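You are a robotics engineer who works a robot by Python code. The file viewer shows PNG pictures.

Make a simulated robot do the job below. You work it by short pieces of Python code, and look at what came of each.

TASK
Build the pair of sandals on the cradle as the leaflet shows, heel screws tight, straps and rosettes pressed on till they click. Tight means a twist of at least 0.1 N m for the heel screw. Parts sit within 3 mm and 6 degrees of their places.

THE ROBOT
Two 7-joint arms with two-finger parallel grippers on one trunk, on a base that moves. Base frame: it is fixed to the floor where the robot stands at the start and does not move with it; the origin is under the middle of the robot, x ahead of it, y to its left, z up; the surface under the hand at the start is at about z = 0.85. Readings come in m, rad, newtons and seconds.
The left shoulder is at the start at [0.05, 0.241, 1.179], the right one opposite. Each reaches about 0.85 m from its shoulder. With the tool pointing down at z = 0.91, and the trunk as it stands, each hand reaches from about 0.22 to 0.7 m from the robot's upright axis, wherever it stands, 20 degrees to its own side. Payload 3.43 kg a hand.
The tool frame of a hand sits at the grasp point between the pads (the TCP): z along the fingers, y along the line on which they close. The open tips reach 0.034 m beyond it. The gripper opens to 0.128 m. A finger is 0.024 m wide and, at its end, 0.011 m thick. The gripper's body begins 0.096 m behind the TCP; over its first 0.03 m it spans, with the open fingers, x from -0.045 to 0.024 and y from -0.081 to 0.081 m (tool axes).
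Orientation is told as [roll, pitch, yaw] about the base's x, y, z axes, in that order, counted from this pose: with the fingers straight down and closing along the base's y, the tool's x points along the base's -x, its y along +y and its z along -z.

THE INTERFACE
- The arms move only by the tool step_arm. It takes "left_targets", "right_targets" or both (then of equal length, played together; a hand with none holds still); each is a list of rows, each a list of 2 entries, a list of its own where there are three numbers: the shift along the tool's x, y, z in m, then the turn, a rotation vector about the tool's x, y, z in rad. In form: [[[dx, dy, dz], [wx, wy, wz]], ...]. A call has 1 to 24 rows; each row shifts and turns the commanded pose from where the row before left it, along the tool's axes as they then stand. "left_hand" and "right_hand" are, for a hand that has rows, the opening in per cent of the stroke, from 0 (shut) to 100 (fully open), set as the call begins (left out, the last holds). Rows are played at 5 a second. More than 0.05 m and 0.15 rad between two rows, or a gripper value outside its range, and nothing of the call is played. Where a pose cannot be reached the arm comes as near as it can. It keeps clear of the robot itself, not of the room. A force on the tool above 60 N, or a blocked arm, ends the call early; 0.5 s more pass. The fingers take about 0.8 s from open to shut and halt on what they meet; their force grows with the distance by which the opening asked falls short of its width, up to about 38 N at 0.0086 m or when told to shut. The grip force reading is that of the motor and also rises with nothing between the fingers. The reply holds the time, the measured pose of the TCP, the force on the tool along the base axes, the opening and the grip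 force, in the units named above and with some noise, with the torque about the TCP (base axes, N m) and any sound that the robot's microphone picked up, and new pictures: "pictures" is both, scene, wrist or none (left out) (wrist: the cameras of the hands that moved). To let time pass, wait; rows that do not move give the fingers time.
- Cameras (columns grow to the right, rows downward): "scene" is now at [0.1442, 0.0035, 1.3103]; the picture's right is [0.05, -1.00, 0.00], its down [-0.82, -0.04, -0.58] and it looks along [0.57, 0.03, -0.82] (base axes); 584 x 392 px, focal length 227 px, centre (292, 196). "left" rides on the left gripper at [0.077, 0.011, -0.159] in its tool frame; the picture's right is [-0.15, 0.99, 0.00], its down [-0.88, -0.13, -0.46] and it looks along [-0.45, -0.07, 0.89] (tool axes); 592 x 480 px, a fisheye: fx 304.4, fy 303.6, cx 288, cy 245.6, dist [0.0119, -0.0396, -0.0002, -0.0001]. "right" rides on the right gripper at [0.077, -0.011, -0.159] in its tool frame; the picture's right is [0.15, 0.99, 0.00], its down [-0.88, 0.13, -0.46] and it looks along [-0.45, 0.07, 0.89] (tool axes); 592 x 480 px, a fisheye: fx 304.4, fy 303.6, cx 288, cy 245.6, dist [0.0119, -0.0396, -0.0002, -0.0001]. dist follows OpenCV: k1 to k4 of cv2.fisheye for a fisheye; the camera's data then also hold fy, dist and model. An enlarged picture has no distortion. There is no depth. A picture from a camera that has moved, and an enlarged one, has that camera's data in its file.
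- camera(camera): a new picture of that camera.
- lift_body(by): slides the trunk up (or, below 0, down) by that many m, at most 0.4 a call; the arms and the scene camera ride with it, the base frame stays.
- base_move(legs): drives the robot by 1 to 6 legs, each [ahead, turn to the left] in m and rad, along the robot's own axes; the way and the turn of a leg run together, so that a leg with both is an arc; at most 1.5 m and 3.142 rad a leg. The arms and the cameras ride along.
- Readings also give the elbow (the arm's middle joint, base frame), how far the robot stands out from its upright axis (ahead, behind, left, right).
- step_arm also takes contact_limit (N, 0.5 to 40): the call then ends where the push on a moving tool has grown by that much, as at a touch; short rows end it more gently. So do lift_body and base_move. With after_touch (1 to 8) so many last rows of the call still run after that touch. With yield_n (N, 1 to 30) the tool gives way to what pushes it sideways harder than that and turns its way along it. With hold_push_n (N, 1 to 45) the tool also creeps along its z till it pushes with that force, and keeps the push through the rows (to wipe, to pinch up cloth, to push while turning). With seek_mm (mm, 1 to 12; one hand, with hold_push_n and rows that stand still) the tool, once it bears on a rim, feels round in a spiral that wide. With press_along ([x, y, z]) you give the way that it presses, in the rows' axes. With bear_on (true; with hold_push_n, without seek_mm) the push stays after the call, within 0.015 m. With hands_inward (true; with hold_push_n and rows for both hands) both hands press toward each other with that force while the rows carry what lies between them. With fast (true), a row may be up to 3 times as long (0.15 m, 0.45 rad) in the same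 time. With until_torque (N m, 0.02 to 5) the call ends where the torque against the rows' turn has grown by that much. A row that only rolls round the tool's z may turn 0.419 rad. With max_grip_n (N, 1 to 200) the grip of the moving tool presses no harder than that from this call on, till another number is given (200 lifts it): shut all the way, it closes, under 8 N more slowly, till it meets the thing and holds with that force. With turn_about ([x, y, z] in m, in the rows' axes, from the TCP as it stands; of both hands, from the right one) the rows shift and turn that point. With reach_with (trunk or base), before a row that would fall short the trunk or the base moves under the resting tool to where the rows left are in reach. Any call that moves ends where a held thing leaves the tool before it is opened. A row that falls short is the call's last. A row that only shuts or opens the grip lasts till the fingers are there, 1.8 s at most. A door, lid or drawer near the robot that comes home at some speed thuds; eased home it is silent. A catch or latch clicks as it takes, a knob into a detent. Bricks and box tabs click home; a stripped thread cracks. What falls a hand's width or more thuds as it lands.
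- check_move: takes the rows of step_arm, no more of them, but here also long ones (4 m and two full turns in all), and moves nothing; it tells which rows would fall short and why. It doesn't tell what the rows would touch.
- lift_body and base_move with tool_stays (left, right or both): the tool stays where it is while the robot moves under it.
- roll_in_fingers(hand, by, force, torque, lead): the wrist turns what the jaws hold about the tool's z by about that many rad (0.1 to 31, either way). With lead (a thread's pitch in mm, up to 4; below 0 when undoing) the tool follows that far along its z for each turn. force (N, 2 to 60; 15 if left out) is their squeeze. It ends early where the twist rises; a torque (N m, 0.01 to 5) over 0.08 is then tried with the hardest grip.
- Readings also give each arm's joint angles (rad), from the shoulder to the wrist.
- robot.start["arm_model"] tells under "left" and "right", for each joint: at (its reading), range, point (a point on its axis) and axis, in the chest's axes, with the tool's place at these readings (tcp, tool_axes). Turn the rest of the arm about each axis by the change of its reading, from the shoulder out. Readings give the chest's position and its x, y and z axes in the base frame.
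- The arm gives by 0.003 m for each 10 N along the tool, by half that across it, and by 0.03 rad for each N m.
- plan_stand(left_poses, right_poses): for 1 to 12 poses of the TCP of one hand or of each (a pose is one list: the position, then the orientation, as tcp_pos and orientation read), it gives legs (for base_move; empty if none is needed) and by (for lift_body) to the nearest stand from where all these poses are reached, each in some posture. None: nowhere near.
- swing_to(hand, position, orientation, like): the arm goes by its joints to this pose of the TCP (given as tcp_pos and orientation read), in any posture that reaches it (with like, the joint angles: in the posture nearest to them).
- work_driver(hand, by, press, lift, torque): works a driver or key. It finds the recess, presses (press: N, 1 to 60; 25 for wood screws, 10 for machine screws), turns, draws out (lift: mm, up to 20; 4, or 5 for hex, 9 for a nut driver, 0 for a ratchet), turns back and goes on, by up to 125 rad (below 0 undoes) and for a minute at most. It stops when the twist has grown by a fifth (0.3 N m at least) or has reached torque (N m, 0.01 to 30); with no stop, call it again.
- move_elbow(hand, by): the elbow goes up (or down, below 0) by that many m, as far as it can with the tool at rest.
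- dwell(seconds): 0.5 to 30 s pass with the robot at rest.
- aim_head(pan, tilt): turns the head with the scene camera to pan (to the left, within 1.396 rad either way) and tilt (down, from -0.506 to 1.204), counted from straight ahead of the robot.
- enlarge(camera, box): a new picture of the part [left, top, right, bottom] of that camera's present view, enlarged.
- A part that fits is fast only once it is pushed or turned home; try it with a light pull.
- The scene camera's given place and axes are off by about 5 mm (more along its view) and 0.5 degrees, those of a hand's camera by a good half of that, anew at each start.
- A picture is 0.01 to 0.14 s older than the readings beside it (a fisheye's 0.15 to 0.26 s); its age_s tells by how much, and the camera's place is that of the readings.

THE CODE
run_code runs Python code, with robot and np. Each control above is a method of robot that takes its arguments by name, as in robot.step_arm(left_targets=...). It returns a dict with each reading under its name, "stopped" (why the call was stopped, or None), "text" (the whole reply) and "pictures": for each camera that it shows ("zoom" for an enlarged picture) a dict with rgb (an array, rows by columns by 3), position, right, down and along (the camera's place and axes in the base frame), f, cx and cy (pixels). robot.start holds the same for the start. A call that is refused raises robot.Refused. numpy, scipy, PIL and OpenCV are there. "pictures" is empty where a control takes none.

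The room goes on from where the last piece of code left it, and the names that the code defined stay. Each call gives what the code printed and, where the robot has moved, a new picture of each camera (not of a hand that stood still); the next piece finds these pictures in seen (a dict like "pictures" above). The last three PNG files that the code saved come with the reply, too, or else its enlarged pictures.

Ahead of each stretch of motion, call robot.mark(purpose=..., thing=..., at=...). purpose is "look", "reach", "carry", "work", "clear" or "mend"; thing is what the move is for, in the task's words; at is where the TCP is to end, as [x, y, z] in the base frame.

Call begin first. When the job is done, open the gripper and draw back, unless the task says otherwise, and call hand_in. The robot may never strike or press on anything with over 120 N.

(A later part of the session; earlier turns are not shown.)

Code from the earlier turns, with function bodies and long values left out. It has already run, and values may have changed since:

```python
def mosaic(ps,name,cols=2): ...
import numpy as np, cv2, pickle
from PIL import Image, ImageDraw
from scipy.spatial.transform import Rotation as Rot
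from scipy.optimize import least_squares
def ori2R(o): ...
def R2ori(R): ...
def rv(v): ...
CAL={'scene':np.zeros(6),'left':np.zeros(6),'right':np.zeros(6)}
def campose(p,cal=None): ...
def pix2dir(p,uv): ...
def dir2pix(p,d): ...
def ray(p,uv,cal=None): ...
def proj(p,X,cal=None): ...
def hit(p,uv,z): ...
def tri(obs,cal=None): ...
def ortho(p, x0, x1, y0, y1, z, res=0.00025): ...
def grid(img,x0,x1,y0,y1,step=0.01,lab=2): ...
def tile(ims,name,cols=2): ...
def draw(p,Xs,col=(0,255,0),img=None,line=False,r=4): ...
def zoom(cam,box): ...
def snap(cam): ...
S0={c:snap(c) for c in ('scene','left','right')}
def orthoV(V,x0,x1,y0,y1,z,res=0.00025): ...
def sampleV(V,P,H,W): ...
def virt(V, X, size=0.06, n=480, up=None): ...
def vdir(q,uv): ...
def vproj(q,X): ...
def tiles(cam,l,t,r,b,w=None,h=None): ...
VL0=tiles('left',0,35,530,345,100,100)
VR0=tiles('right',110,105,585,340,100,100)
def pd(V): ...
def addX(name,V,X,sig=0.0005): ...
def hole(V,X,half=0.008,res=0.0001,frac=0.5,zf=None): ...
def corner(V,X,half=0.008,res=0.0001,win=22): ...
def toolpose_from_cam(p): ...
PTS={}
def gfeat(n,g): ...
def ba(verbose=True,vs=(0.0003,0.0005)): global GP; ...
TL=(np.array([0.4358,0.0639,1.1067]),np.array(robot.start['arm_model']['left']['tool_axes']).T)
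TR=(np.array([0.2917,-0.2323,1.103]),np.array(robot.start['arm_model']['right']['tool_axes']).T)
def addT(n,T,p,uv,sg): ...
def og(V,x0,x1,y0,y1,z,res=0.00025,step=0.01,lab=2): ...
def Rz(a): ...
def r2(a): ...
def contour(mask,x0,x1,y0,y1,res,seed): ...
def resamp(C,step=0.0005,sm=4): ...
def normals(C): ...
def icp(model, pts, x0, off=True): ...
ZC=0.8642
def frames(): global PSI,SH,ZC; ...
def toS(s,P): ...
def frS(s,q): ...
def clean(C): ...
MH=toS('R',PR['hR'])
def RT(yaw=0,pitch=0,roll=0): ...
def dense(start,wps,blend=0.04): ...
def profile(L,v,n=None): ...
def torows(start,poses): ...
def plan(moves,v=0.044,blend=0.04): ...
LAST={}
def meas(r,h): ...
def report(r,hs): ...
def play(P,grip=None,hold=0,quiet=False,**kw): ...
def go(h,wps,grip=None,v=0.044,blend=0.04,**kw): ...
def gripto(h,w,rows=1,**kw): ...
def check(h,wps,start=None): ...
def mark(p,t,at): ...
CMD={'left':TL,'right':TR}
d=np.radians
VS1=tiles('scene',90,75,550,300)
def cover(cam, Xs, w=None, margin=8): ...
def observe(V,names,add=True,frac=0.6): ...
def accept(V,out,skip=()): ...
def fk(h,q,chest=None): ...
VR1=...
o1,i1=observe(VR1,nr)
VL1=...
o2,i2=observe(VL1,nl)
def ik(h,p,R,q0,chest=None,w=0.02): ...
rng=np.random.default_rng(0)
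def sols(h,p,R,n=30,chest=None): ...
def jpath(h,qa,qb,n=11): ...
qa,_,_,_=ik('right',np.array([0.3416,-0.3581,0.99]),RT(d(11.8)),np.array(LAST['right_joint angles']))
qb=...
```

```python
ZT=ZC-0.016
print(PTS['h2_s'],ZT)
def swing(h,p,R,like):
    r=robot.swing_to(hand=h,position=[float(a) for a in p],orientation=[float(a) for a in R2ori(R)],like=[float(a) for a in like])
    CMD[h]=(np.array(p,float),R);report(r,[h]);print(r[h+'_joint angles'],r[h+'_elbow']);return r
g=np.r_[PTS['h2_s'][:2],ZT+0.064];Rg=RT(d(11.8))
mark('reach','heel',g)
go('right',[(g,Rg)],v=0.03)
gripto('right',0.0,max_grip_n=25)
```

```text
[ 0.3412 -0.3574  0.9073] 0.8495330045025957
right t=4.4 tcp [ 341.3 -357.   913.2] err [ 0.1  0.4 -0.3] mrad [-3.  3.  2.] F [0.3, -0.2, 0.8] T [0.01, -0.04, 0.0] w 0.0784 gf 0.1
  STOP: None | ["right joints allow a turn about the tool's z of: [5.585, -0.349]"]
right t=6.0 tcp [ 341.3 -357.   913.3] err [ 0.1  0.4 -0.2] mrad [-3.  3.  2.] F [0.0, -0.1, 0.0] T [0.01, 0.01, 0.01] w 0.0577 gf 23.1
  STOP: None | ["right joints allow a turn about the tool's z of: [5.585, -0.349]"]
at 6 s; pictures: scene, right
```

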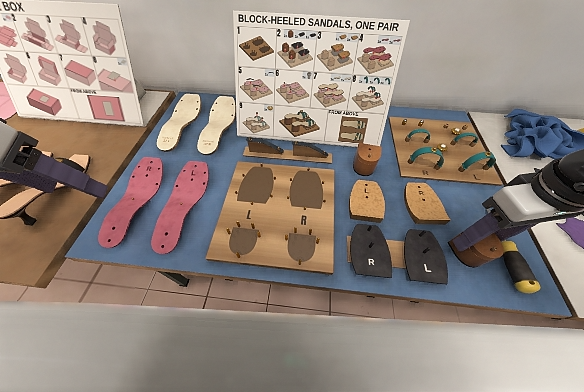

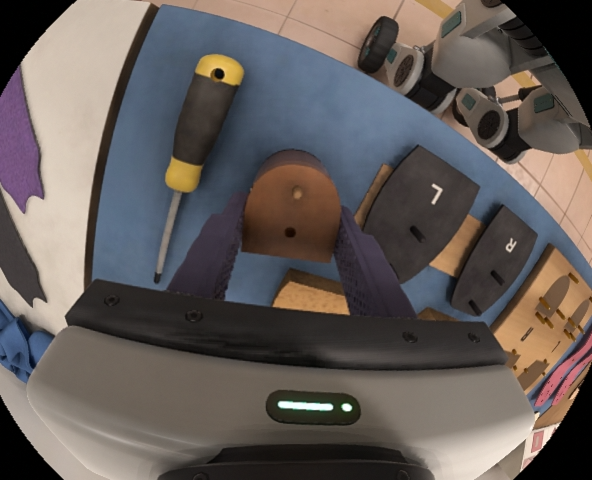

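```python
VR2=cover('right',[[x,-.432,.86] for x in (.25,.29,.33,.37,.41,.455)]+[[.341,-.357,.907],[.315,-.363,.907],[.365,-.383,.907],[.353,-.327,.907],[.36,-.262,.862],[.32,-.26,.862],[.36,-.152,.862],[.33,-.15,.862],[.27,-.22,.862],[.27,-.29,.862],[.27,-.12,.862]]+[PTS[n] for n in ('cRh_r','cRf_r')])
T2=meas(LAST,'right')
o,ii=observe(VR2,['h2_s','cRh_r','cRf_r'])
tgt=frS('L',[-0.018,0,0.064])
mark('carry','heel',tgt)
go('right',[(g+[0,0,0.075],Rg)],quiet=True)
qb=ik('right',np.array([0.335,-0.25,1.005]),RT(d(4)),np.array([1.7,1.1,-1.5,2.29,-1.36,1.69,-2.05]))[0]
r=swing('right',[0.335,-0.25,1.005],RT(d(4)),qb)
w=[(tgt+[0,-0.02,0.06],RT(PSI)),(tgt+[0,0,0.030],RT(PSI))]
c=check('right',w)
if 'every row' in c['text']: r=go('right',w,hold=2);print(r['right_joint angles'])
```

```text
h2_s [-0.27  0.62]; cRh_r [ 0.27 -0.58]; cRf_r [-0.05 -0.05]; 
Traceback (most recent call last):
  File "code26", line 9, in <module>
    r=swing('right',[0.335,-0.25,1.005],RT(d(4)),qb)
  File "code25", line 5, in swing
    r=robot.swing_to(hand=h,position=[float(a) for a in p],orientation=[float(a) for a in R2ori(R)],like=[float(a) for a in like])
Refused: it found no way there; nothing moved
at 7 s; pictures: scene, right, 210_zoom.png, 211_zoom.png, 212_zoom.png
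```

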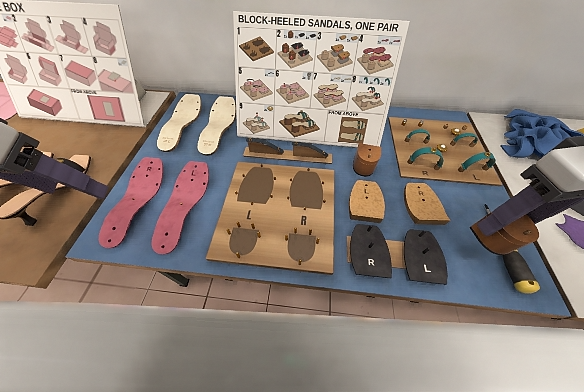

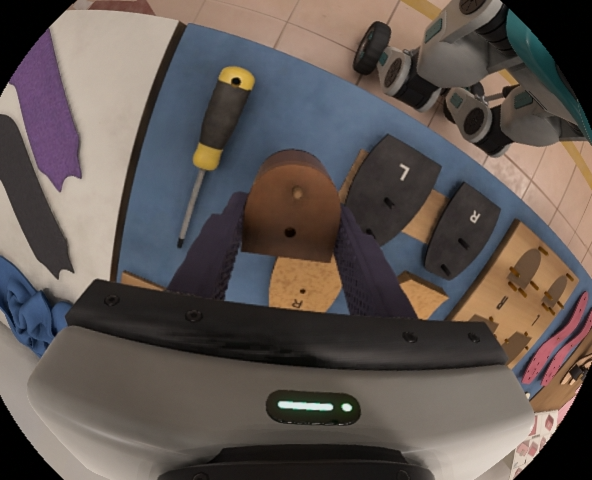

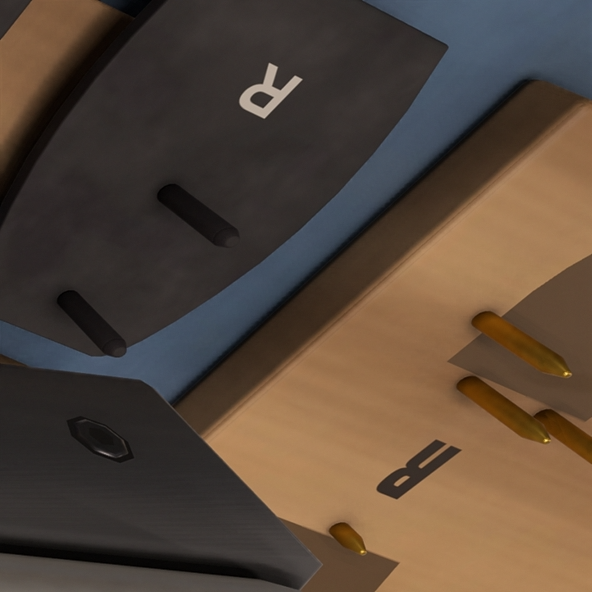

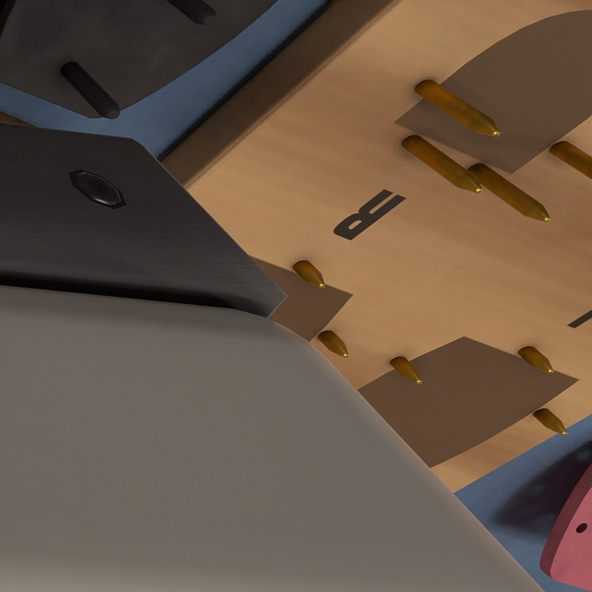

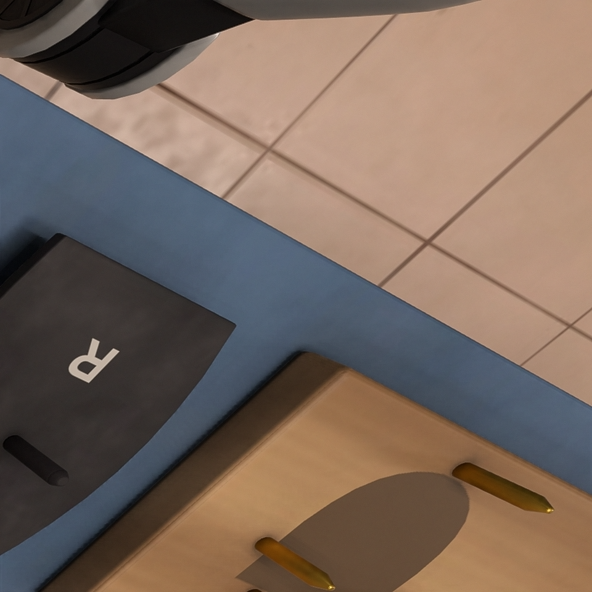

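```python
print(LAST['right_joint angles'],LAST['right_elbow'])
for y in (-0.25,-0.15,-0.08,-0.007,0.117):
    print(y);check('right',[([0.335,y,0.99],RT(PSI))])
print(robot.plan_stand(right_poses=[[[float(a) for a in p],[0,0,float(PSI)]] for p in ([0.339,0.117,0.93],[0.339,0.117,0.99],[0.34,-0.36,0.99])])['text'] if False else '')
try:
    print(robot.plan_stand(right_poses=[list(map(float,p))+[0,0,float(PSI)] for p in ([0.339,0.117,0.93],[0.339,0.117,0.99],[0.34,-0.36,0.99])])['text'])
except Exception as e: print(e)
```

```text
[-0.415, 1.836, 0.459, 2.185, -1.354, 1.459, -2.635] [0.1023, -0.5366, 1.2519]
-0.25
right every row is in reach
-0.15
right every row is in reach
-0.08
right right hand would fall short: row 1 (row 1: joint 1, 2 at its end (1 is at the shoulder); short by 0.02 m and 0.017 rad; another posture of the arm reaches the last pose; with reach_with the robot looks for a place from which the rows are in reach)
-0.007
right right hand would fall short: row 1 (row 1: joint 1, 2 at its end (1 is at the shoulder); short by 0.094 m and 0.07 rad; another posture of the arm reaches the last pose; with reach_with the robot looks for a place from which the rows are in reach)
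0.117
right right hand would fall short: row 1 (row 1: joint 1, 2 at its end (1 is at the shoulder); short by 0.218 m and 0.122 rad; another posture of the arm reaches the last pose; with reach_with the robot looks for a place from which the rows are in reach)

legs: []
by: 0.0
at 7 s; pictures: scene
```

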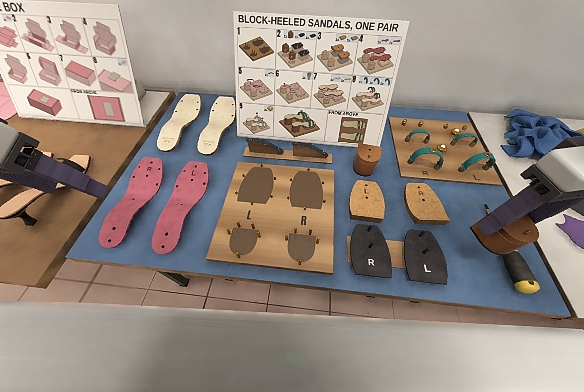

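```python
qa=np.array(LAST['right_joint angles'])
done=False
for pb,yw,q1 in (([0.335,-0.25,1.005],4,2.2),([0.37,-0.22,1.02],2,2.1),([0.37,-0.22,1.02],2,1.6),([0.37,-0.30,1.02],6,2.1),([0.37,-0.30,1.02],6,1.5),([0.36,-0.30,1.03],6,1.0)):
    qb,e1,e2,el=ik('right',np.array(pb),RT(d(yw)),np.array([q1,1.1,-q1,2.2,-1.4,1.45,-2.0]))
    zmin=min(fk('right',qa+(qb-qa)*t)[0][2] for t in np.linspace(0,1,21));print(pb,np.round(qb,2),round(zmin,3))
    if zmin<0.968: continue
    try:
        r=swing('right',pb,RT(d(yw)),qb);done=True;break
    except robot.Refused as e: print(e)
```

```text
[0.335, -0.25, 1.005] [ 2.26  1.08 -2.1   2.28 -1.28  1.45 -2.11] 0.972
it found no way there; nothing moved
[0.37, -0.22, 1.02] [ 2.15  0.94 -1.97  2.14 -1.24  1.47 -2.06] 0.973
it found no way there; nothing moved
[0.37, -0.22, 1.02] [ 1.79  0.98 -1.54  2.14 -1.36  1.68 -2.  ] 0.973
it found no way there; nothing moved
[0.37, -0.3, 1.02] [ 2.2   1.18 -2.02  2.12 -1.3   1.57 -2.36] 0.975
it found no way there; nothing moved
[0.37, -0.3, 1.02] [ 1.68  1.21 -1.42  2.12 -1.4   1.76 -2.31] 0.982
it found no way there; nothing moved
[0.36, -0.3, 1.03] [ 1.3   1.16 -0.94  2.14 -1.45  1.95 -2.27] 0.987
it found no way there; nothing moved
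at 7 s; pictures: scene
```

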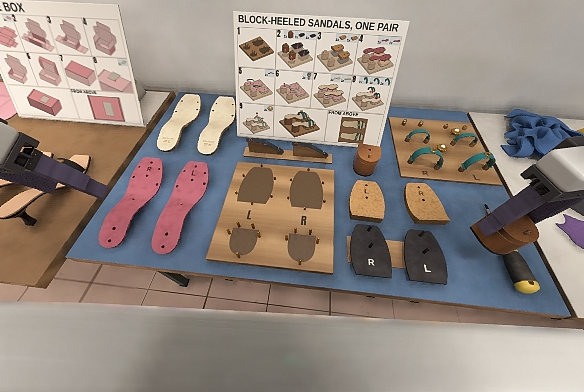

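```python
pb=np.array([0.36,-0.32,1.04])
try:
    r=robot.swing_to(hand='right',position=list(map(float,pb)),orientation=[0,0,float(d(6))]);CMD['right']=(pb,RT(d(6)));report(r,['right']);print(r['right_joint angles'],r['right_elbow'])
except robot.Refused as e: print(e)
```

```text
right t=8.3 tcp [ 359.  -321.2 1040.2] err [-1.  -1.2  0.2] mrad [-5.  0.  4.] F [0.0, -1.0, -1.0] T [0.03, -0.02, 0.01] w 0.0577 gf 23.2
[-0.424, 2.07, 0.564, 2.114, -1.138, 1.419, -2.501] [0.1304, -0.5093, 1.3133]
at 8 s; pictures: scene, right
```

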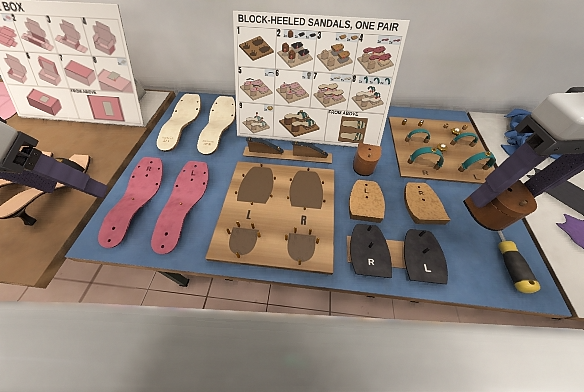

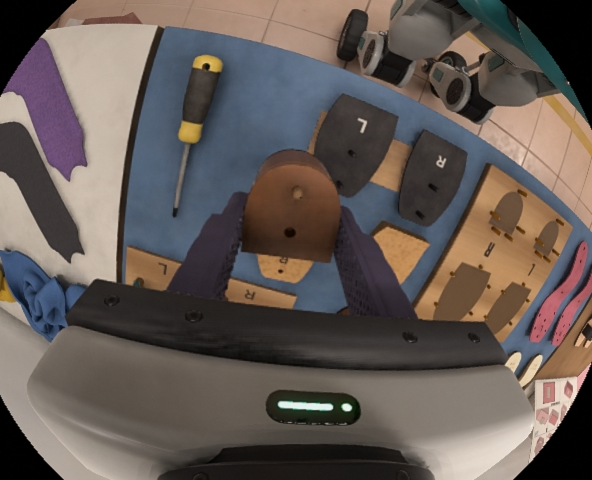

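```python
qa=np.array(LAST['right_joint angles'])
pb=np.r_[tgt[:2],1.03]
for q0 in ([1.9,-0.13,-1.7,1.55,-1.3,1.45,-1.43],[1.6,-0.13,-1.5,1.55,-1.5,1.6,-1.43],None):
    try:
        if q0 is None:
            r=robot.swing_to(hand='right',position=list(map(float,pb)),orientation=[0,0,float(PSI)]);CMD['right']=(pb,RT(PSI));report(r,['right']);print(r['right_joint angles'],r['right_elbow'])
        else:
            qb=ik('right',pb,RT(PSI),np.array(q0))[0];print(np.round(qb,2),min(fk('right',qa+(qb-qa)*t)[0][2] for t in np.linspace(0,1,21)))
            r=swing('right',pb,RT(PSI),qb)
        break
    except robot.Refused as e: print(e)
```

```text
[ 1.92 -0.12 -1.62  1.53 -1.22  1.49 -1.45] 1.0027688327431266
it found no way there; nothing moved
[ 1.71 -0.13 -1.43  1.53 -1.44  1.7  -1.4 ] 0.9785253733655284
it found no way there; nothing moved
it found no way there; nothing moved
at 8 s; pictures: scene
```

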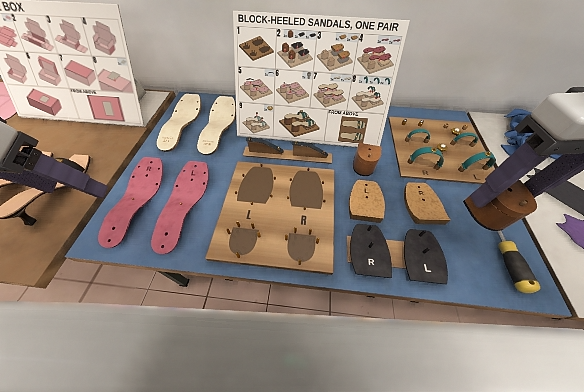

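```python
def jstats(h,qa,qb):
    P=[fk(h,qa+(qb-qa)*t) for t in np.linspace(0,1,21)]
    tilt=max(np.arccos(-p[1][2,2]) for p in P);zmin=min(p[0][2] for p in P)
    a,b=P[0][0],P[-1][0];dev=max(np.linalg.norm(p[0]-(a+(b-a)*t)) for p,t in zip(P,np.linspace(0,1,21)))
    return tilt,zmin,dev
cands=[]
for x in (0.28,0.32,0.36):
  for y in (-0.40,-0.36,-0.32,-0.28):
    for z in (1.0,1.04):
      for q1 in (0.3,0.8,1.3,1.8,2.3,2.7):
        qb,e1,e2,el=ik('right',np.array([x,y,z]),RT(d(0)),np.array([q1,1.35,-q1,2.2,-1.5,1.5,-2.3]))
        if e1<1e-3 and qb[1]<1.55: cands.append((jstats('right',qa,qb),(x,y,z),qb,el))
cands.sort(key=lambda c:c[0][0])
for c in cands[:25]: print(np.round(c[0],3),c[1],np.round(c[2],2),np.round(c[3],2))
```

```text
code31:4: RuntimeWarning: invalid value encountered in arccos
  tilt=max(np.arccos(-p[1][2,2]) for p in P);zmin=min(p[0][2] for p in P)
[0.021 1.    0.054] (0.32, -0.36, 1.0) [ 0.6   1.36 -0.3   2.25 -1.51  1.92 -2.36] [ 0.11 -0.54  1.13]
[0.031 1.    0.061] (0.32, -0.36, 1.0) [ 0.95  1.46 -0.7   2.25 -1.46  1.81 -2.37] [ 0.1  -0.55  1.16]
[0.038 1.    0.064] (0.36, -0.4, 1.0) [ 0.67  1.31 -0.35  2.04 -1.61  1.96 -2.55] [ 0.12 -0.54  1.12]
[0.039 1.    0.068] (0.36, -0.4, 1.0) [ 0.97  1.41 -0.72  2.04 -1.53  1.84 -2.55] [ 0.11 -0.55  1.16]
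[0.04 1.   0.05] (0.28, -0.32, 1.0) [ 0.62  1.36 -0.3   2.43 -1.43  1.92 -2.16] [ 0.11 -0.54  1.13]
[0.043 1.    0.056] (0.28, -0.32, 1.0) [ 0.96  1.46 -0.68  2.43 -1.4   1.8  -2.18] [ 0.1  -0.55  1.16]
[0.048 0.998 0.073] (0.36, -0.36, 1.0) [ 0.83  1.24 -0.51  2.11 -1.59  1.98 -2.4 ] [ 0.14 -0.53  1.12]
[0.054 1.034 0.069] (0.36, -0.4, 1.04) [ 1.06  1.37 -0.67  2.01 -1.49  1.98 -2.53] [ 0.12 -0.54  1.16]
[0.054 1.035 0.061] (0.32, -0.36, 1.04) [ 1.06  1.41 -0.65  2.21 -1.38  1.95 -2.34] [ 0.11 -0.55  1.16]
[0.055 1.036 0.068] (0.32, -0.4, 1.04) [ 1.48  1.55 -1.13  2.14 -1.38  1.87 -2.52] [ 0.08 -0.55  1.18]
[0.055 1.034 0.069] (0.36, -0.4, 1.04) [ 1.08  1.37 -0.69  2.01 -1.49  1.97 -2.53] [ 0.12 -0.54  1.16]
[0.062 0.998 0.068] (0.32, -0.32, 1.0) [ 0.82  1.24 -0.5   2.3  -1.51  1.98 -2.2 ] [ 0.14 -0.53  1.12]
[0.063 0.998 0.074] (0.36, -0.36, 1.0) [ 1.02  1.32 -0.75  2.11 -1.54  1.88 -2.4 ] [ 0.14 -0.54  1.14]
[0.067 0.999 0.071] (0.32, -0.36, 1.0) [ 1.42  1.49 -1.2   2.25 -1.44  1.75 -2.38] [ 0.09 -0.55  1.18]
[0.072 0.998 0.068] (0.32, -0.32, 1.0) [ 1.02  1.32 -0.74  2.3  -1.47  1.88 -2.21] [ 0.13 -0.54  1.14]
[0.072 1.035 0.052] (0.28, -0.32, 1.04) [ 0.97  1.37 -0.51  2.39 -1.29  1.98 -2.12] [ 0.12 -0.54  1.15]
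[0.075 0.999 0.066] (0.28, -0.32, 1.0) [ 1.44  1.49 -1.18  2.43 -1.38  1.74 -2.19] [ 0.09 -0.55  1.18]
[0.076 1.035 0.054] (0.28, -0.32, 1.04) [ 1.09  1.4  -0.64  2.39 -1.28  1.94 -2.13] [ 0.12 -0.54  1.16]
[0.077 0.998 0.076] (0.36, -0.4, 1.0) [ 1.42  1.46 -1.21  2.04 -1.49  1.76 -2.55] [ 0.1  -0.55  1.18]
[0.091 0.994 0.082] (0.36, -0.32, 1.0) [ 0.98  1.16 -0.68  2.15 -1.57  1.98 -2.25] [ 0.17 -0.52  1.12]
[0.091 1.032 0.069] (0.32, -0.36, 1.04) [ 1.5   1.46 -1.14  2.21 -1.35  1.87 -2.36] [ 0.1  -0.55  1.18]
[0.093 1.028 0.075] (0.36, -0.36, 1.04) [ 1.19  1.29 -0.8   2.07 -1.46  1.98 -2.38] [ 0.15 -0.54  1.16]
[0.093 1.028 0.075] (0.36, -0.36, 1.04) [ 1.2   1.29 -0.8   2.07 -1.46  1.98 -2.38] [ 0.15 -0.54  1.16]
[0.094 1.029 0.076] (0.36, -0.4, 1.04) [ 1.5   1.42 -1.16  2.01 -1.43  1.88 -2.54] [ 0.11 -0.55  1.18]
[0.1   0.997 0.064] (0.28, -0.28, 1.0) [ 0.89  1.2  -0.56  2.47 -1.43  1.98 -1.96] [ 0.16 -0.53  1.11]
at 8 s; pictures: none, as the robot has not moved
```

```python
for pb,q0 in (((0.32,-0.32,1.0),[1.02,1.32,-0.74,2.3,-1.47,1.88,-2.21]),((0.32,-0.33,0.99),[1.4,1.4,-1.2,2.3,-1.45,1.7,-2.25]),((0.32,-0.36,1.0),[1.42,1.49,-1.2,2.25,-1.44,1.75,-2.38]),((0.32,-0.36,1.0),[0.95,1.46,-0.7,2.25,-1.46,1.81,-2.37]),((0.32,-0.36,1.0),[0.6,1.36,-0.3,2.25,-1.51,1.92,-2.36])):
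    qb=ik('right',np.array(pb),RT(0),np.array(q0))[0];print(pb,np.round(qb,2),np.round(jstats('right',qa,qb),3))
    try:
        r=swing('right',pb,RT(0),qb);break
    except robot.Refused as e: print(e)
```

```text
(0.32, -0.32, 1.0) [ 1.02  1.32 -0.74  2.3  -1.47  1.88 -2.21] [0.072 0.998 0.068]
it found no way there; nothing moved
(0.32, -0.33, 0.99) [ 1.4   1.42 -1.2   2.29 -1.46  1.74 -2.26] [0.091 0.989 0.073]
right t=12.1 tcp [ 320.2 -330.6  990.4] err [ 0.2 -0.6  0.4] mrad [ 3. -0. -3.] F [0.8, -0.6, -1.1] T [-0.02, 0.01, 0.03] w 0.0577 gf 23.6
[1.237, 1.41, -1.044, 2.295, -1.478, 1.752, -2.258] [0.1155, -0.5437, 1.1708]
at 12 s; pictures: scene, right
```

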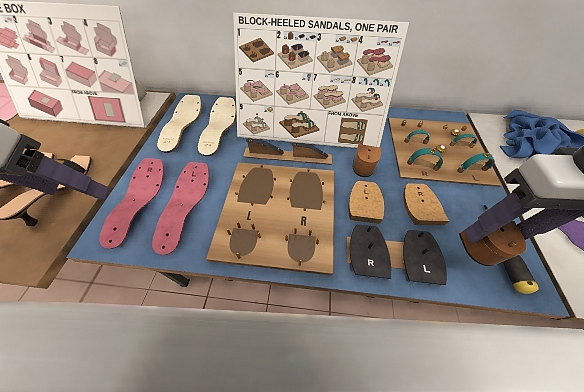

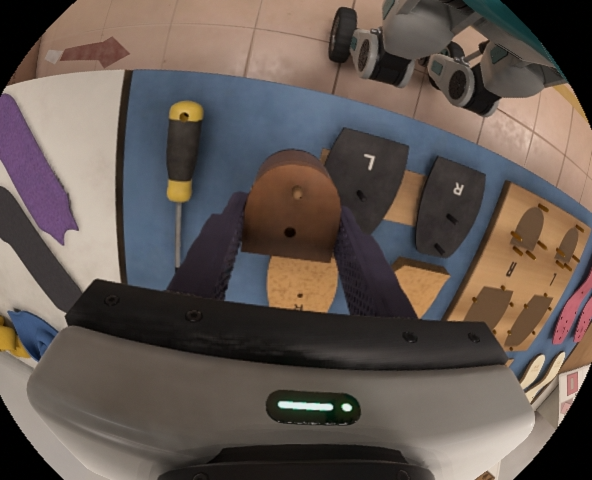

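```python
print(LAST['chest position'])
w=[(tgt+[0,-0.01,0.058],RT(PSI)),(tgt+[0,0,0.029],RT(PSI))]
c=check('right',w+[(tgt,RT(PSI))])
if 'every row' in c['text']: r=go('right',w,hold=2);print(r['right_joint angles'],r['chest position'])
```

```text
[-0.0007, -0.0003, 1.1815]
right every row is in reach
right t=15.1 tcp [339.2 116.4 958.6] err [-0.1 -0.6  0.1] mrad [ 7. -3. -2.] F [-0.6, 1.2, -0.3] T [-0.01, -0.03, 0.03] w 0.0577 gf 23.2
  STOP: None | ["right joints allow a turn about the tool's z of: [4.363, -1.571]"]
[1.541, -0.12, -1.51, 1.574, -1.606, 1.632, -1.382] [0.0006, 0.0008, 1.1828]
at 15 s; pictures: scene, right
```

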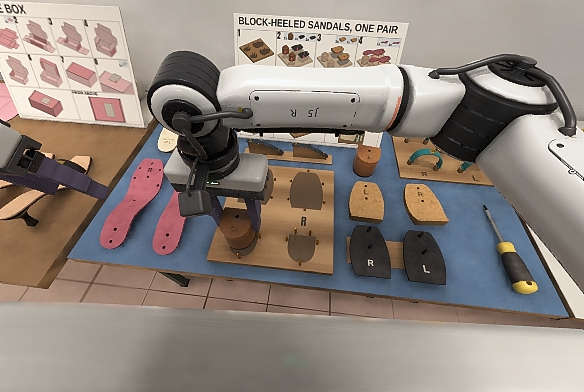

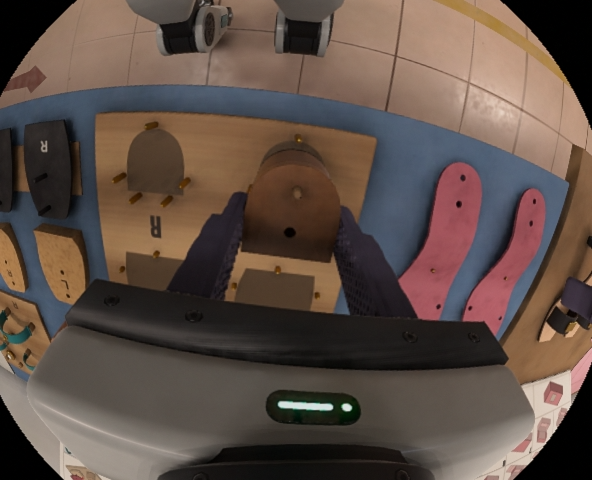

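```python
lib8=r'''
CAL['fix']=np.zeros(6)
def withpose(V,c,Rm):
    return [dict(p,position=c,right=Rm[:,0],down=Rm[:,1],along=Rm[:,2],cam='fix') for p in V]
def corner2(V,X):
    # coarse search, then fine
    P,im,_=corner(V,X,half=0.012,res=0.0002,win=22);return corner(V,P)
def feat(V,n,X=None):
    X=PTS[n] if X is None else X
    return corner2(V,X) if n[0]=='c' else hole(V,X,frac=0.6,half=0.007)
def localize(V,names,show=None,sp=0.001,sr=0.002):
    c,Rm=campose(V[0]);D=[];X=[];N=[]
    for n in names:
        try: P,im,_=feat(V,n)
        except Exception as e: continue
        if show is not None:
            im=cv2.resize(im,(120,120),interpolation=cv2.INTER_AREA);cv2.putText(im,n,(2,12),0,0.4,(255,255,0),1);show.append(im)
        dd=(P-c)@Rm;D.append(dd/np.linalg.norm(dd));X.append(PTS[n]);N.append(n)
    D=np.array(D);X=np.array(X)
    def f(x):
        E=(X-c-x[:3])@(rv(x[3:])@Rm);dist=np.linalg.norm(E,axis=1)[:,None]
        return np.r_[((E/dist-D)*dist/0.0001).ravel(),x[:3]/sp,x[3:]/sr]
    s=least_squares(f,np.zeros(6),x_scale=1e-3,loss='cauchy',f_scale=2)
    e=np.linalg.norm(s.fun[:-6].reshape(-1,3),axis=1)*0.1
    print('cam corr',np.round(s.x*1000,2),'res',dict(zip(N,np.round(e,2).tolist())))
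    return withpose(V,c+s.x[:3],rv(s.x[3:])@Rm)
MOUNT={}
def setmount():
    for h,T in (('left',TL),('right',TR)):
        c,Rm=campose(S0[h]);MOUNT[h]=(T[1].T@(c-T[0]),T[1].T@Rm)
def toolof(V,h):
    c,Rm=campose(V[0]);R=Rm@MOUNT[h][1].T;return c-R@MOUNT[h][0],R
def outline(img,V,P3,box,col=(0,255,0),closed=True):
    x0,x1,y0,y1=box;H,W=img.shape[:2];P3=np.array(P3)
    uv=np.c_[(y1-P3[:,1])/(y1-y0)*W-.5,(x1-P3[:,0])/(x1-x0)*H-.5]
    cv2.polylines(img,[np.round(uv*16).astype(np.int32)],closed,col,1,cv2.LINE_AA,4);return img
def circ(c,r,n=24):
    a=np.linspace(0,2*np.pi,n,endpoint=False);return np.array(c)+np.c_[r*np.cos(a),r*np.sin(a),0*a]
'''
open('lib8.py','w').write(lib8);exec(lib8);setmount()
nm=['cLf_l','cLf_r','cRh_l','cRh_r','cRf_r','pL_s','pL_d']
zt=ZC+0.029+0.058
V=cover('right',[PTS[n] for n in nm]+[frS('L',[u,w_,zt-ZC]) for u,w_ in ((0,.029),(0,-.029),(-.018,0),(-.06,0))])
sh=[];Vf=localize(V,nm,sh);tp_,tR=toolof(Vf,'right');print('tool',tp_*1000,R2ori(tR),'cmd',CMD['right'][0]*1000,PSI)
P,im,dd=hole(Vf,frS('L',[-0.018,0,zt-ZC]));print('hole',toS('L',P)*1000,dd)
box=(0.285,0.375,0.07,0.16)
im=og(Vf,*box,zt,0.00012);outline(im,Vf,frS('L',np.c_[MH,0*MH[:,0]]),box)
Image.fromarray(im).save('a.png');tile(sh,'b.png',8)
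```

```text
cam corr [-0.17  0.44  1.42  0.67 -0.76 -0.46] res {'cLf_l': 0.03, 'cLf_r': 0.03, 'cRh_l': 0.01, 'cRh_r': 0.06, 'cRf_r': 0.03, 'pL_s': 0.01, 'pL_d': 0.03}
tool [339.9371 116.2159 959.1425] [ 0.005  -0.0057 -0.0688] cmd [339.3284 116.9552 958.5376] -0.06537215859788303
hole [-16.3703  -0.7952  87.    ] 0.0070638698854219445
at 15 s; pictures: a.png, b.png
```

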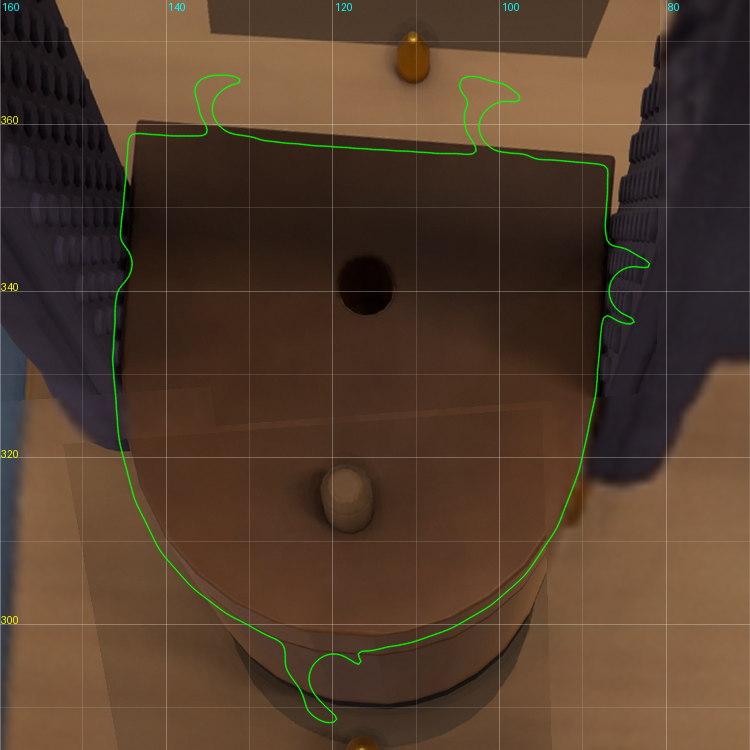

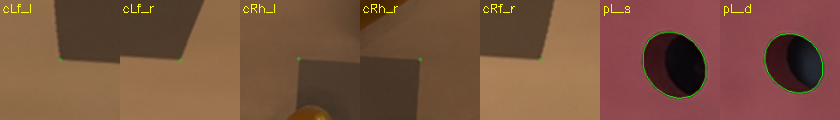

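```python
def lower(h,dxy=(0,0),dz=0.03,rot=(0,0,0),lim=5,first=0.004,v=0.005,**kw):
    # side correction in the first few mm, then straight down till a touch
    p,R=CMD[h];R2=rv(rot)@R;p1=p+[dxy[0],dxy[1],-first];p2=p1+[0,0,-(dz-first)]
    n=max(1,int(np.ceil((dz-first)/v)))
    P=[((p+p1)/2+[dxy[0]/4,dxy[1]/4,0],rv(np.array(rot)*0.75)@R),(p1,R2)]+[(p1+(p2-p1)*(i+1)/n,R2) for i in range(n)]
    r=play({h:P},contact_limit=lim,**kw)
    if r['stopped']: CMD[h]=(np.r_[p1[:2],r[h+'_tcp_pos'][2]],R2)
    return r
dxy=r2(PSI)@[-0.0015,0.0008]
r=lower('right',dxy,0.032,(-0.007,0.006,0.002),lim=6)
print(tgt)
```

```text
right t=17.6 tcp [337.7 118.4 928.2] err [-0.2  0.5  1.7] mrad [ 4. -1. -5.] F [0.4, 0.0, 0.4] T [0.04, -0.02, -0.05] w 0.0577 gf 23.3
  STOP: stopped in row 8 (right hand): the force on the tool changed by as much as was asked; the commanded pose now lies on the row's line, as far along as the tool got | ["right joints allow a turn about the tool's z of: [4.538, -1.571]", "stopped in row 8 (right hand): the force on the tool changed by as much as was asked; the commanded pose now lies on the row's line, as far along as the tool got"]
[0.3393 0.117  0.9295]
at 18 s; pictures: scene, right
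```

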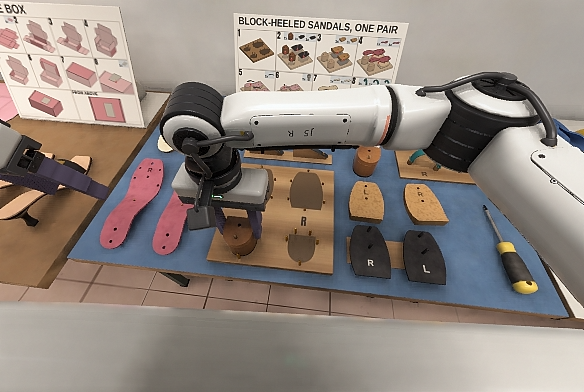

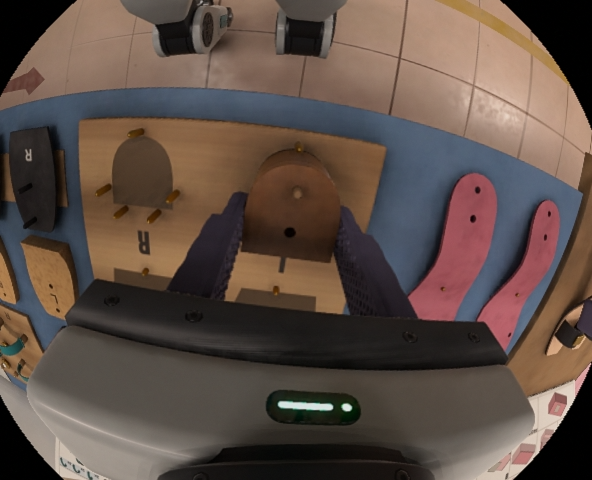

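```python
p=VS1[0]
bl=hit(p,(237,135),ZT);br=hit(p,(381,145),ZT);print(bl,br)
c,dl=ray(p,(233,11));c,dr=ray(p,(409,20))
t=np.linalg.lstsq(np.c_[dl[0],-dr[0]],bl-br,rcond=None)[0];LT=[c+dl[0]*t[0],c+dr[0]*t[1]];print(LT)
zt=ZT+0.058
H1,im,dd=hole(VS1,[0.573,-0.173,zt]);c1=corner2(VS1,[0.596,-0.148,zt]);c2=corner2(VS1,[0.5845,-0.2045,zt]);print(H1,c1[0],c2[0])
y1=np.arctan2(*(c1[0]-c2[0])[1::-1])-np.pi/2;print(np.degrees(y1));tile([im,c1[1],c2[1]],'a.png',3)
g=np.r_[H1[:2],ZT+0.064];Rg=RT(y1)
p0=CMD['right'][0]
w=[(p0+[0,0,0.065],CMD['right'][1],0.03),(g+[0,0,0.075],Rg,0.04),(g,Rg)]
c=check('right',w)
if 'every row' in c['text']:
    mark('clear','heel',p0+[0,0,0.065]);gripto('right',0.078,quiet=True)
    mark('reach','heel',g);go('right',w);gripto('right',0)
```

```text
[0.673  0.1955 0.8495] [ 0.6518 -0.2346  0.8495]
[array([0.8314, 0.1845, 1.1077]), array([ 0.8093, -0.2455,  1.1049])]
[ 0.5728 -0.1725  0.9075] [ 0.5933 -0.1469  0.9075] [ 0.584  -0.2044  0.9075]
-9.210546949294757
right every row is in reach
right t=21.4 tcp [ 572.4 -171.5  913.8] err [-0.4  1.   0.3] mrad [-2. -1.  6.] F [0.9, -0.7, 0.5] T [-0.02, 0.0, 0.03] w 0.0779 gf 0.1
  STOP: None | ["right joints allow a turn about the tool's z of: [5.236, -0.698]"]
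right t=22.5 tcp [ 572.5 -171.8  913.1] err [-0.3  0.7 -0.4] mrad [ 4. -1. -3.] F [0.3, 0.4, 2.3] T [-0.05, -0.02, 0.01] w 0.0583 gf 17.1
  STOP: None | ["right joints allow a turn about the tool's z of: [5.236, -0.698]"]
at 23 s; pictures: scene, right, a.png
```

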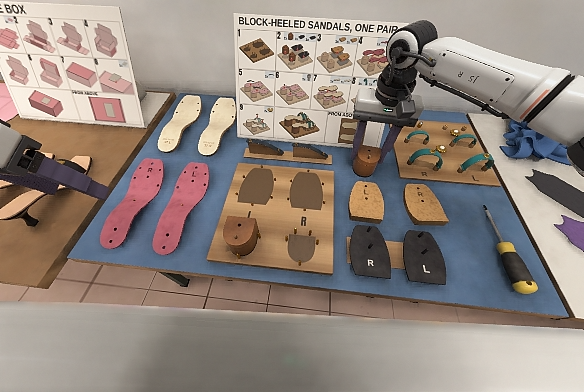

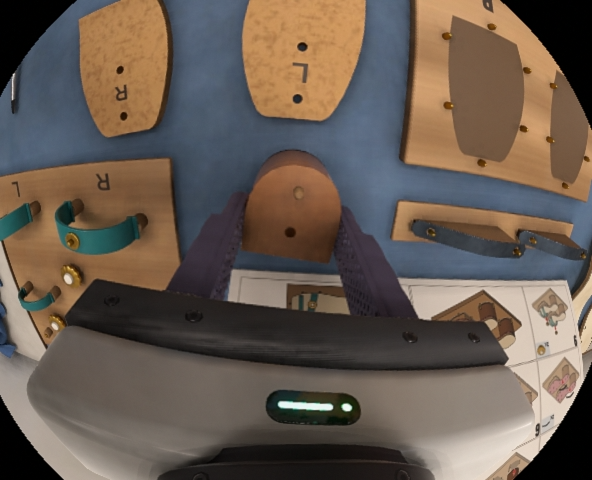

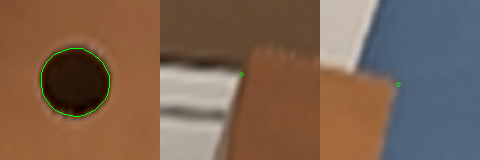

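```python
V=tiles('right',0,170,180,350,95,95)+tiles('right',385,180,592,275,90,90)[1:]+cover('right',[PTS[n] for n in ('kL_m','kL_t','kR_m','kR_t','cRf_l','cRf_r')])[1:]
sh=[];VR3=localize(V,['kL_m','kL_t','kR_m','kR_t','cRf_l','cRf_r'],sh)
tgt=frS('R',[-0.018,0,0.064]);mark('carry','heel',tgt)
w=[(g+[0,0,0.06],Rg,0.03),(tgt+[0.0,0,0.06],RT(PSI),0.03),(tgt+[-0.001,0,0.028],RT(PSI))]
r=go('right',w,hold=2)
def heelcheck(s,lift):
    o='R' if s=='L' else 'L'
    nm=['c%sf_l'%s,'c%sf_r'%s,'cLf_r','cRf_l','cRf_r','cLf_l','kL_m','kL_t'];nm=list(dict.fromkeys(nm))
    zt=ZC+lift+0.058
    V=cover('right',[PTS[n] for n in nm]+[frS(s,[u,w_,zt-ZC]) for u,w_ in ((0,.029),(0,-.029),(-.018,0),(-.06,0))])
    sh=[];Vf=localize(V,nm,sh);tp_,tR=toolof(Vf,'right');print('tool',tp_*1000,R2ori(tR),'cmd',CMD['right'][0]*1000,PSI)
    P,im,dd=hole(Vf,frS(s,[-0.018,0,zt-ZC]));print('hole',toS(s,P)*1000,dd)
    c=SH[s];box=(c[0]-0.07,c[0]+0.02,c[1]-0.045,c[1]+0.045)
    im=og(Vf,*box,zt,0.00012);outline(im,Vf,frS(s,np.c_[MH,0*MH[:,0]]),box)
    Image.fromarray(im).save('a.png');tile(sh,'b.png',8)
heelcheck('R',0.028)
```

```text
cam corr [ 0.29  1.75 -0.1  -6.24 -0.68  0.96] res {'kL_m': 0.03, 'kL_t': 0.05, 'kR_m': 0.04, 'kR_t': 0.02, 'cRf_l': 0.04, 'cRf_r': 0.04}
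right t=25.2 tcp [330.   -6.9 957.7] err [-0.2 -0.5  0.2] mrad [3. 1. 1.] F [-0.2, 0.2, -1.3] T [-0.01, -0.02, 0.04] w 0.0583 gf 22.5
  STOP: None | ["right joints allow a turn about the tool's z of: [4.363, -1.571]"]
cam corr [ 0.86 -1.28 -0.19  1.89 -3.87  3.64] res {'cRf_l': 0.07, 'cRf_r': 0.33, 'cLf_r': 1.52, 'cLf_l': 0.4, 'kL_m': 0.25, 'kL_t': 0.9}
tool [330.0895  -7.2505 959.0162] [ 0.0032 -0.0045 -0.0608] cmd [330.2337  -6.4289 957.5284] -0.06537215859788303
hole [-17.8373  -0.9806  86.    ] 0.0068978954607005335
at 25 s; pictures: scene, right, a.png, b.png
```

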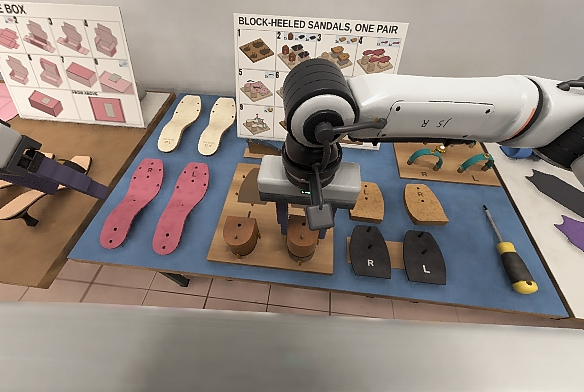

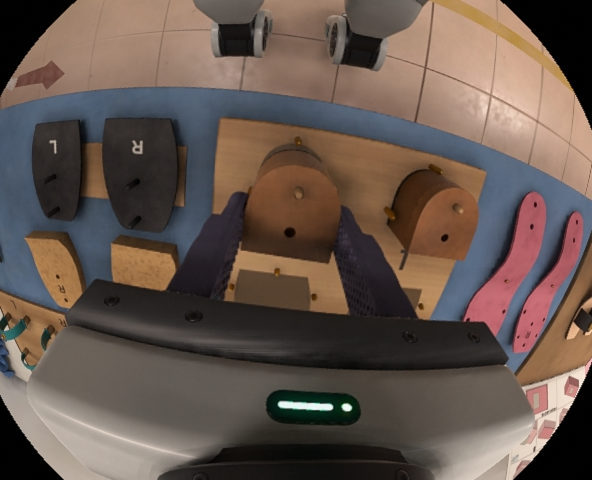

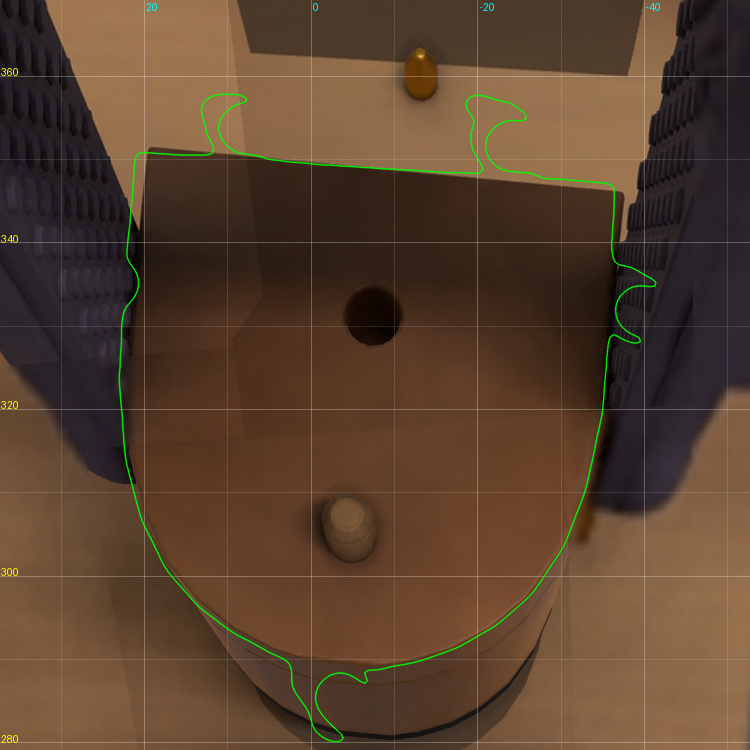

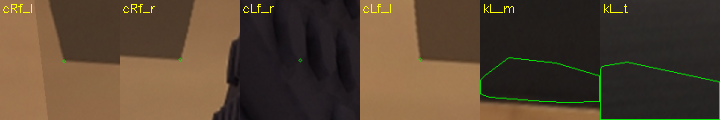

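```python
lib9=r'''
def visible(h,X,m=0.002):
    t,R=meas(LAST,h);w=LAST[h+'_grip_width']/2;c=MOUNT[h][0];q=R.T@(np.array(X)-t)
    P=c+np.linspace(0,1,400)[:,None]*(q-c);x,y,z=P[:,0],np.abs(P[:,1]),P[:,2]
    body=(x>-0.05)&(x<0.025+m)&(y<0.085)&(z>-0.25)&(z<-0.094+m)
    th=np.interp(z,[-0.1,0.0,0.034],[0.022,0.018,0.011]);hw=np.interp(z,[-0.1,0.034],[0.017,0.012])
    fing=(np.abs(x)<hw+m)&(y>w-m)&(y<w+th+m)&(z>-0.1)&(z<0.034+m)
    dcam=MOUNT[h][1].T@(q-c);uv=dir2pix(S0[h],dcam[None]/np.linalg.norm(dcam))[0]
    ok=8<uv[0]<584 and 8<uv[1]<472 and np.arccos(dcam[2]/np.linalg.norm(dcam))<1.0
    return ok and not (body|fing).any()
def look(h,names,extra=(),show=None,w=None):
    nm=[n for n in names if visible(h,PTS[n])]
    V=cover(h,[PTS[n] for n in nm]+list(extra),w)
    if not nm: print('no references');return V
    Vf=localize(V,nm,show);t,R=toolof(Vf,h)
    print('tool-cmd',np.round((t-CMD[h][0])*1000,2),'mrad',np.round(Rot.from_matrix(R@CMD[h][1].T).as_rotvec()*1000,1))
    return Vf
'''
open('lib9.py','w').write(lib9);exec(lib9)
s='R';zt=ZC+0.028+0.058+0.001;sh=[]
Vf=look('right',['cRf_l','cRf_r','cLf_l','cLf_r','kL_m','kR_m','kR_t','pL_s','pL_d','pL_rr'],[frS(s,[u,w_,zt-ZC]) for u,w_ in ((0,.029),(0,-.029),(-.018,0),(-.06,0))],sh)
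P,im,dd=hole(Vf,frS(s,[-0.018,0,zt-ZC]));print('hole',toS(s,P)*1000,dd)
c=SH[s];box=(c[0]-0.07,c[0]+0.02,c[1]-0.045,c[1]+0.045)
im=og(Vf,*box,zt,0.00012);outline(im,Vf,frS(s,np.c_[MH,0*MH[:,0]]),box)
Image.fromarray(im).save('a.png');tile(sh,'b.png',8)
```

```text
cam corr [ 0.94 -0.62  1.19  1.42 -0.69 -0.63] res {'cRf_l': 0.07, 'cRf_r': 0.04, 'pL_s': 0.02, 'pL_d': 0.02}
tool-cmd [-0.53 -0.56  2.62] mrad [ 2.5 -1.5  0.3]
hole [-18.2116  -0.7439  87.    ] 0.006874783771186498
at 25 s; pictures: a.png, b.png
```

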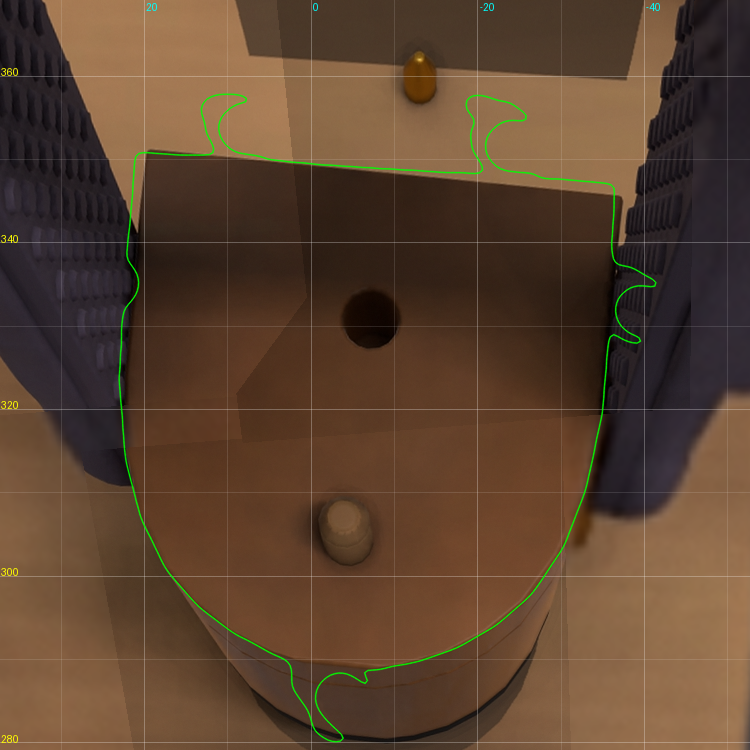

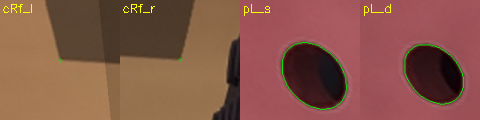

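```python
r=lower('right',(0.0,0.0006),0.032,(0,0,d(1.6)),lim=6)
print(tgt)
# black soles: outline registration from stored views
zs=ZT+0.014
VR1f=localize(VR1,['h2_s','kR_m','cRh_r','cRf_r','cRf_l'])
tile([og(V,0.255,0.395,-0.31,-0.09,zs,0.00025) for V in (VS1,VR0,VL0,VR1f)],'a.png',2)
```

```text
right t=27.6 tcp [330.2  -6.7 931. ] err [-0.  -0.9  5.5] mrad [ 1. -1.  1.] F [0.6, 0.3, 0.5] T [0.01, -0.01, 0.01] w 0.0582 gf 22.3
  STOP: stopped in row 8 (right hand): the force on the tool changed by as much as was asked; the commanded pose now lies on the row's line, as far along as the tool got | ["right joints allow a turn about the tool's z of: [4.363, -1.571]", "stopped in row 8 (right hand): the force on the tool changed by as much as was asked; the commanded pose now lies on the row's line, as far along as the tool got"]
[ 0.3312 -0.0064  0.9295]
cam corr [ 0.08 -0.14 -0.17 -0.19 -0.02 -0.03] res {'h2_s': 0.0, 'kR_m': 0.0, 'cRh_r': 0.0, 'cRf_r': 0.02, 'cRf_l': 0.02}
at 28 s; pictures: scene, right, a.png
```

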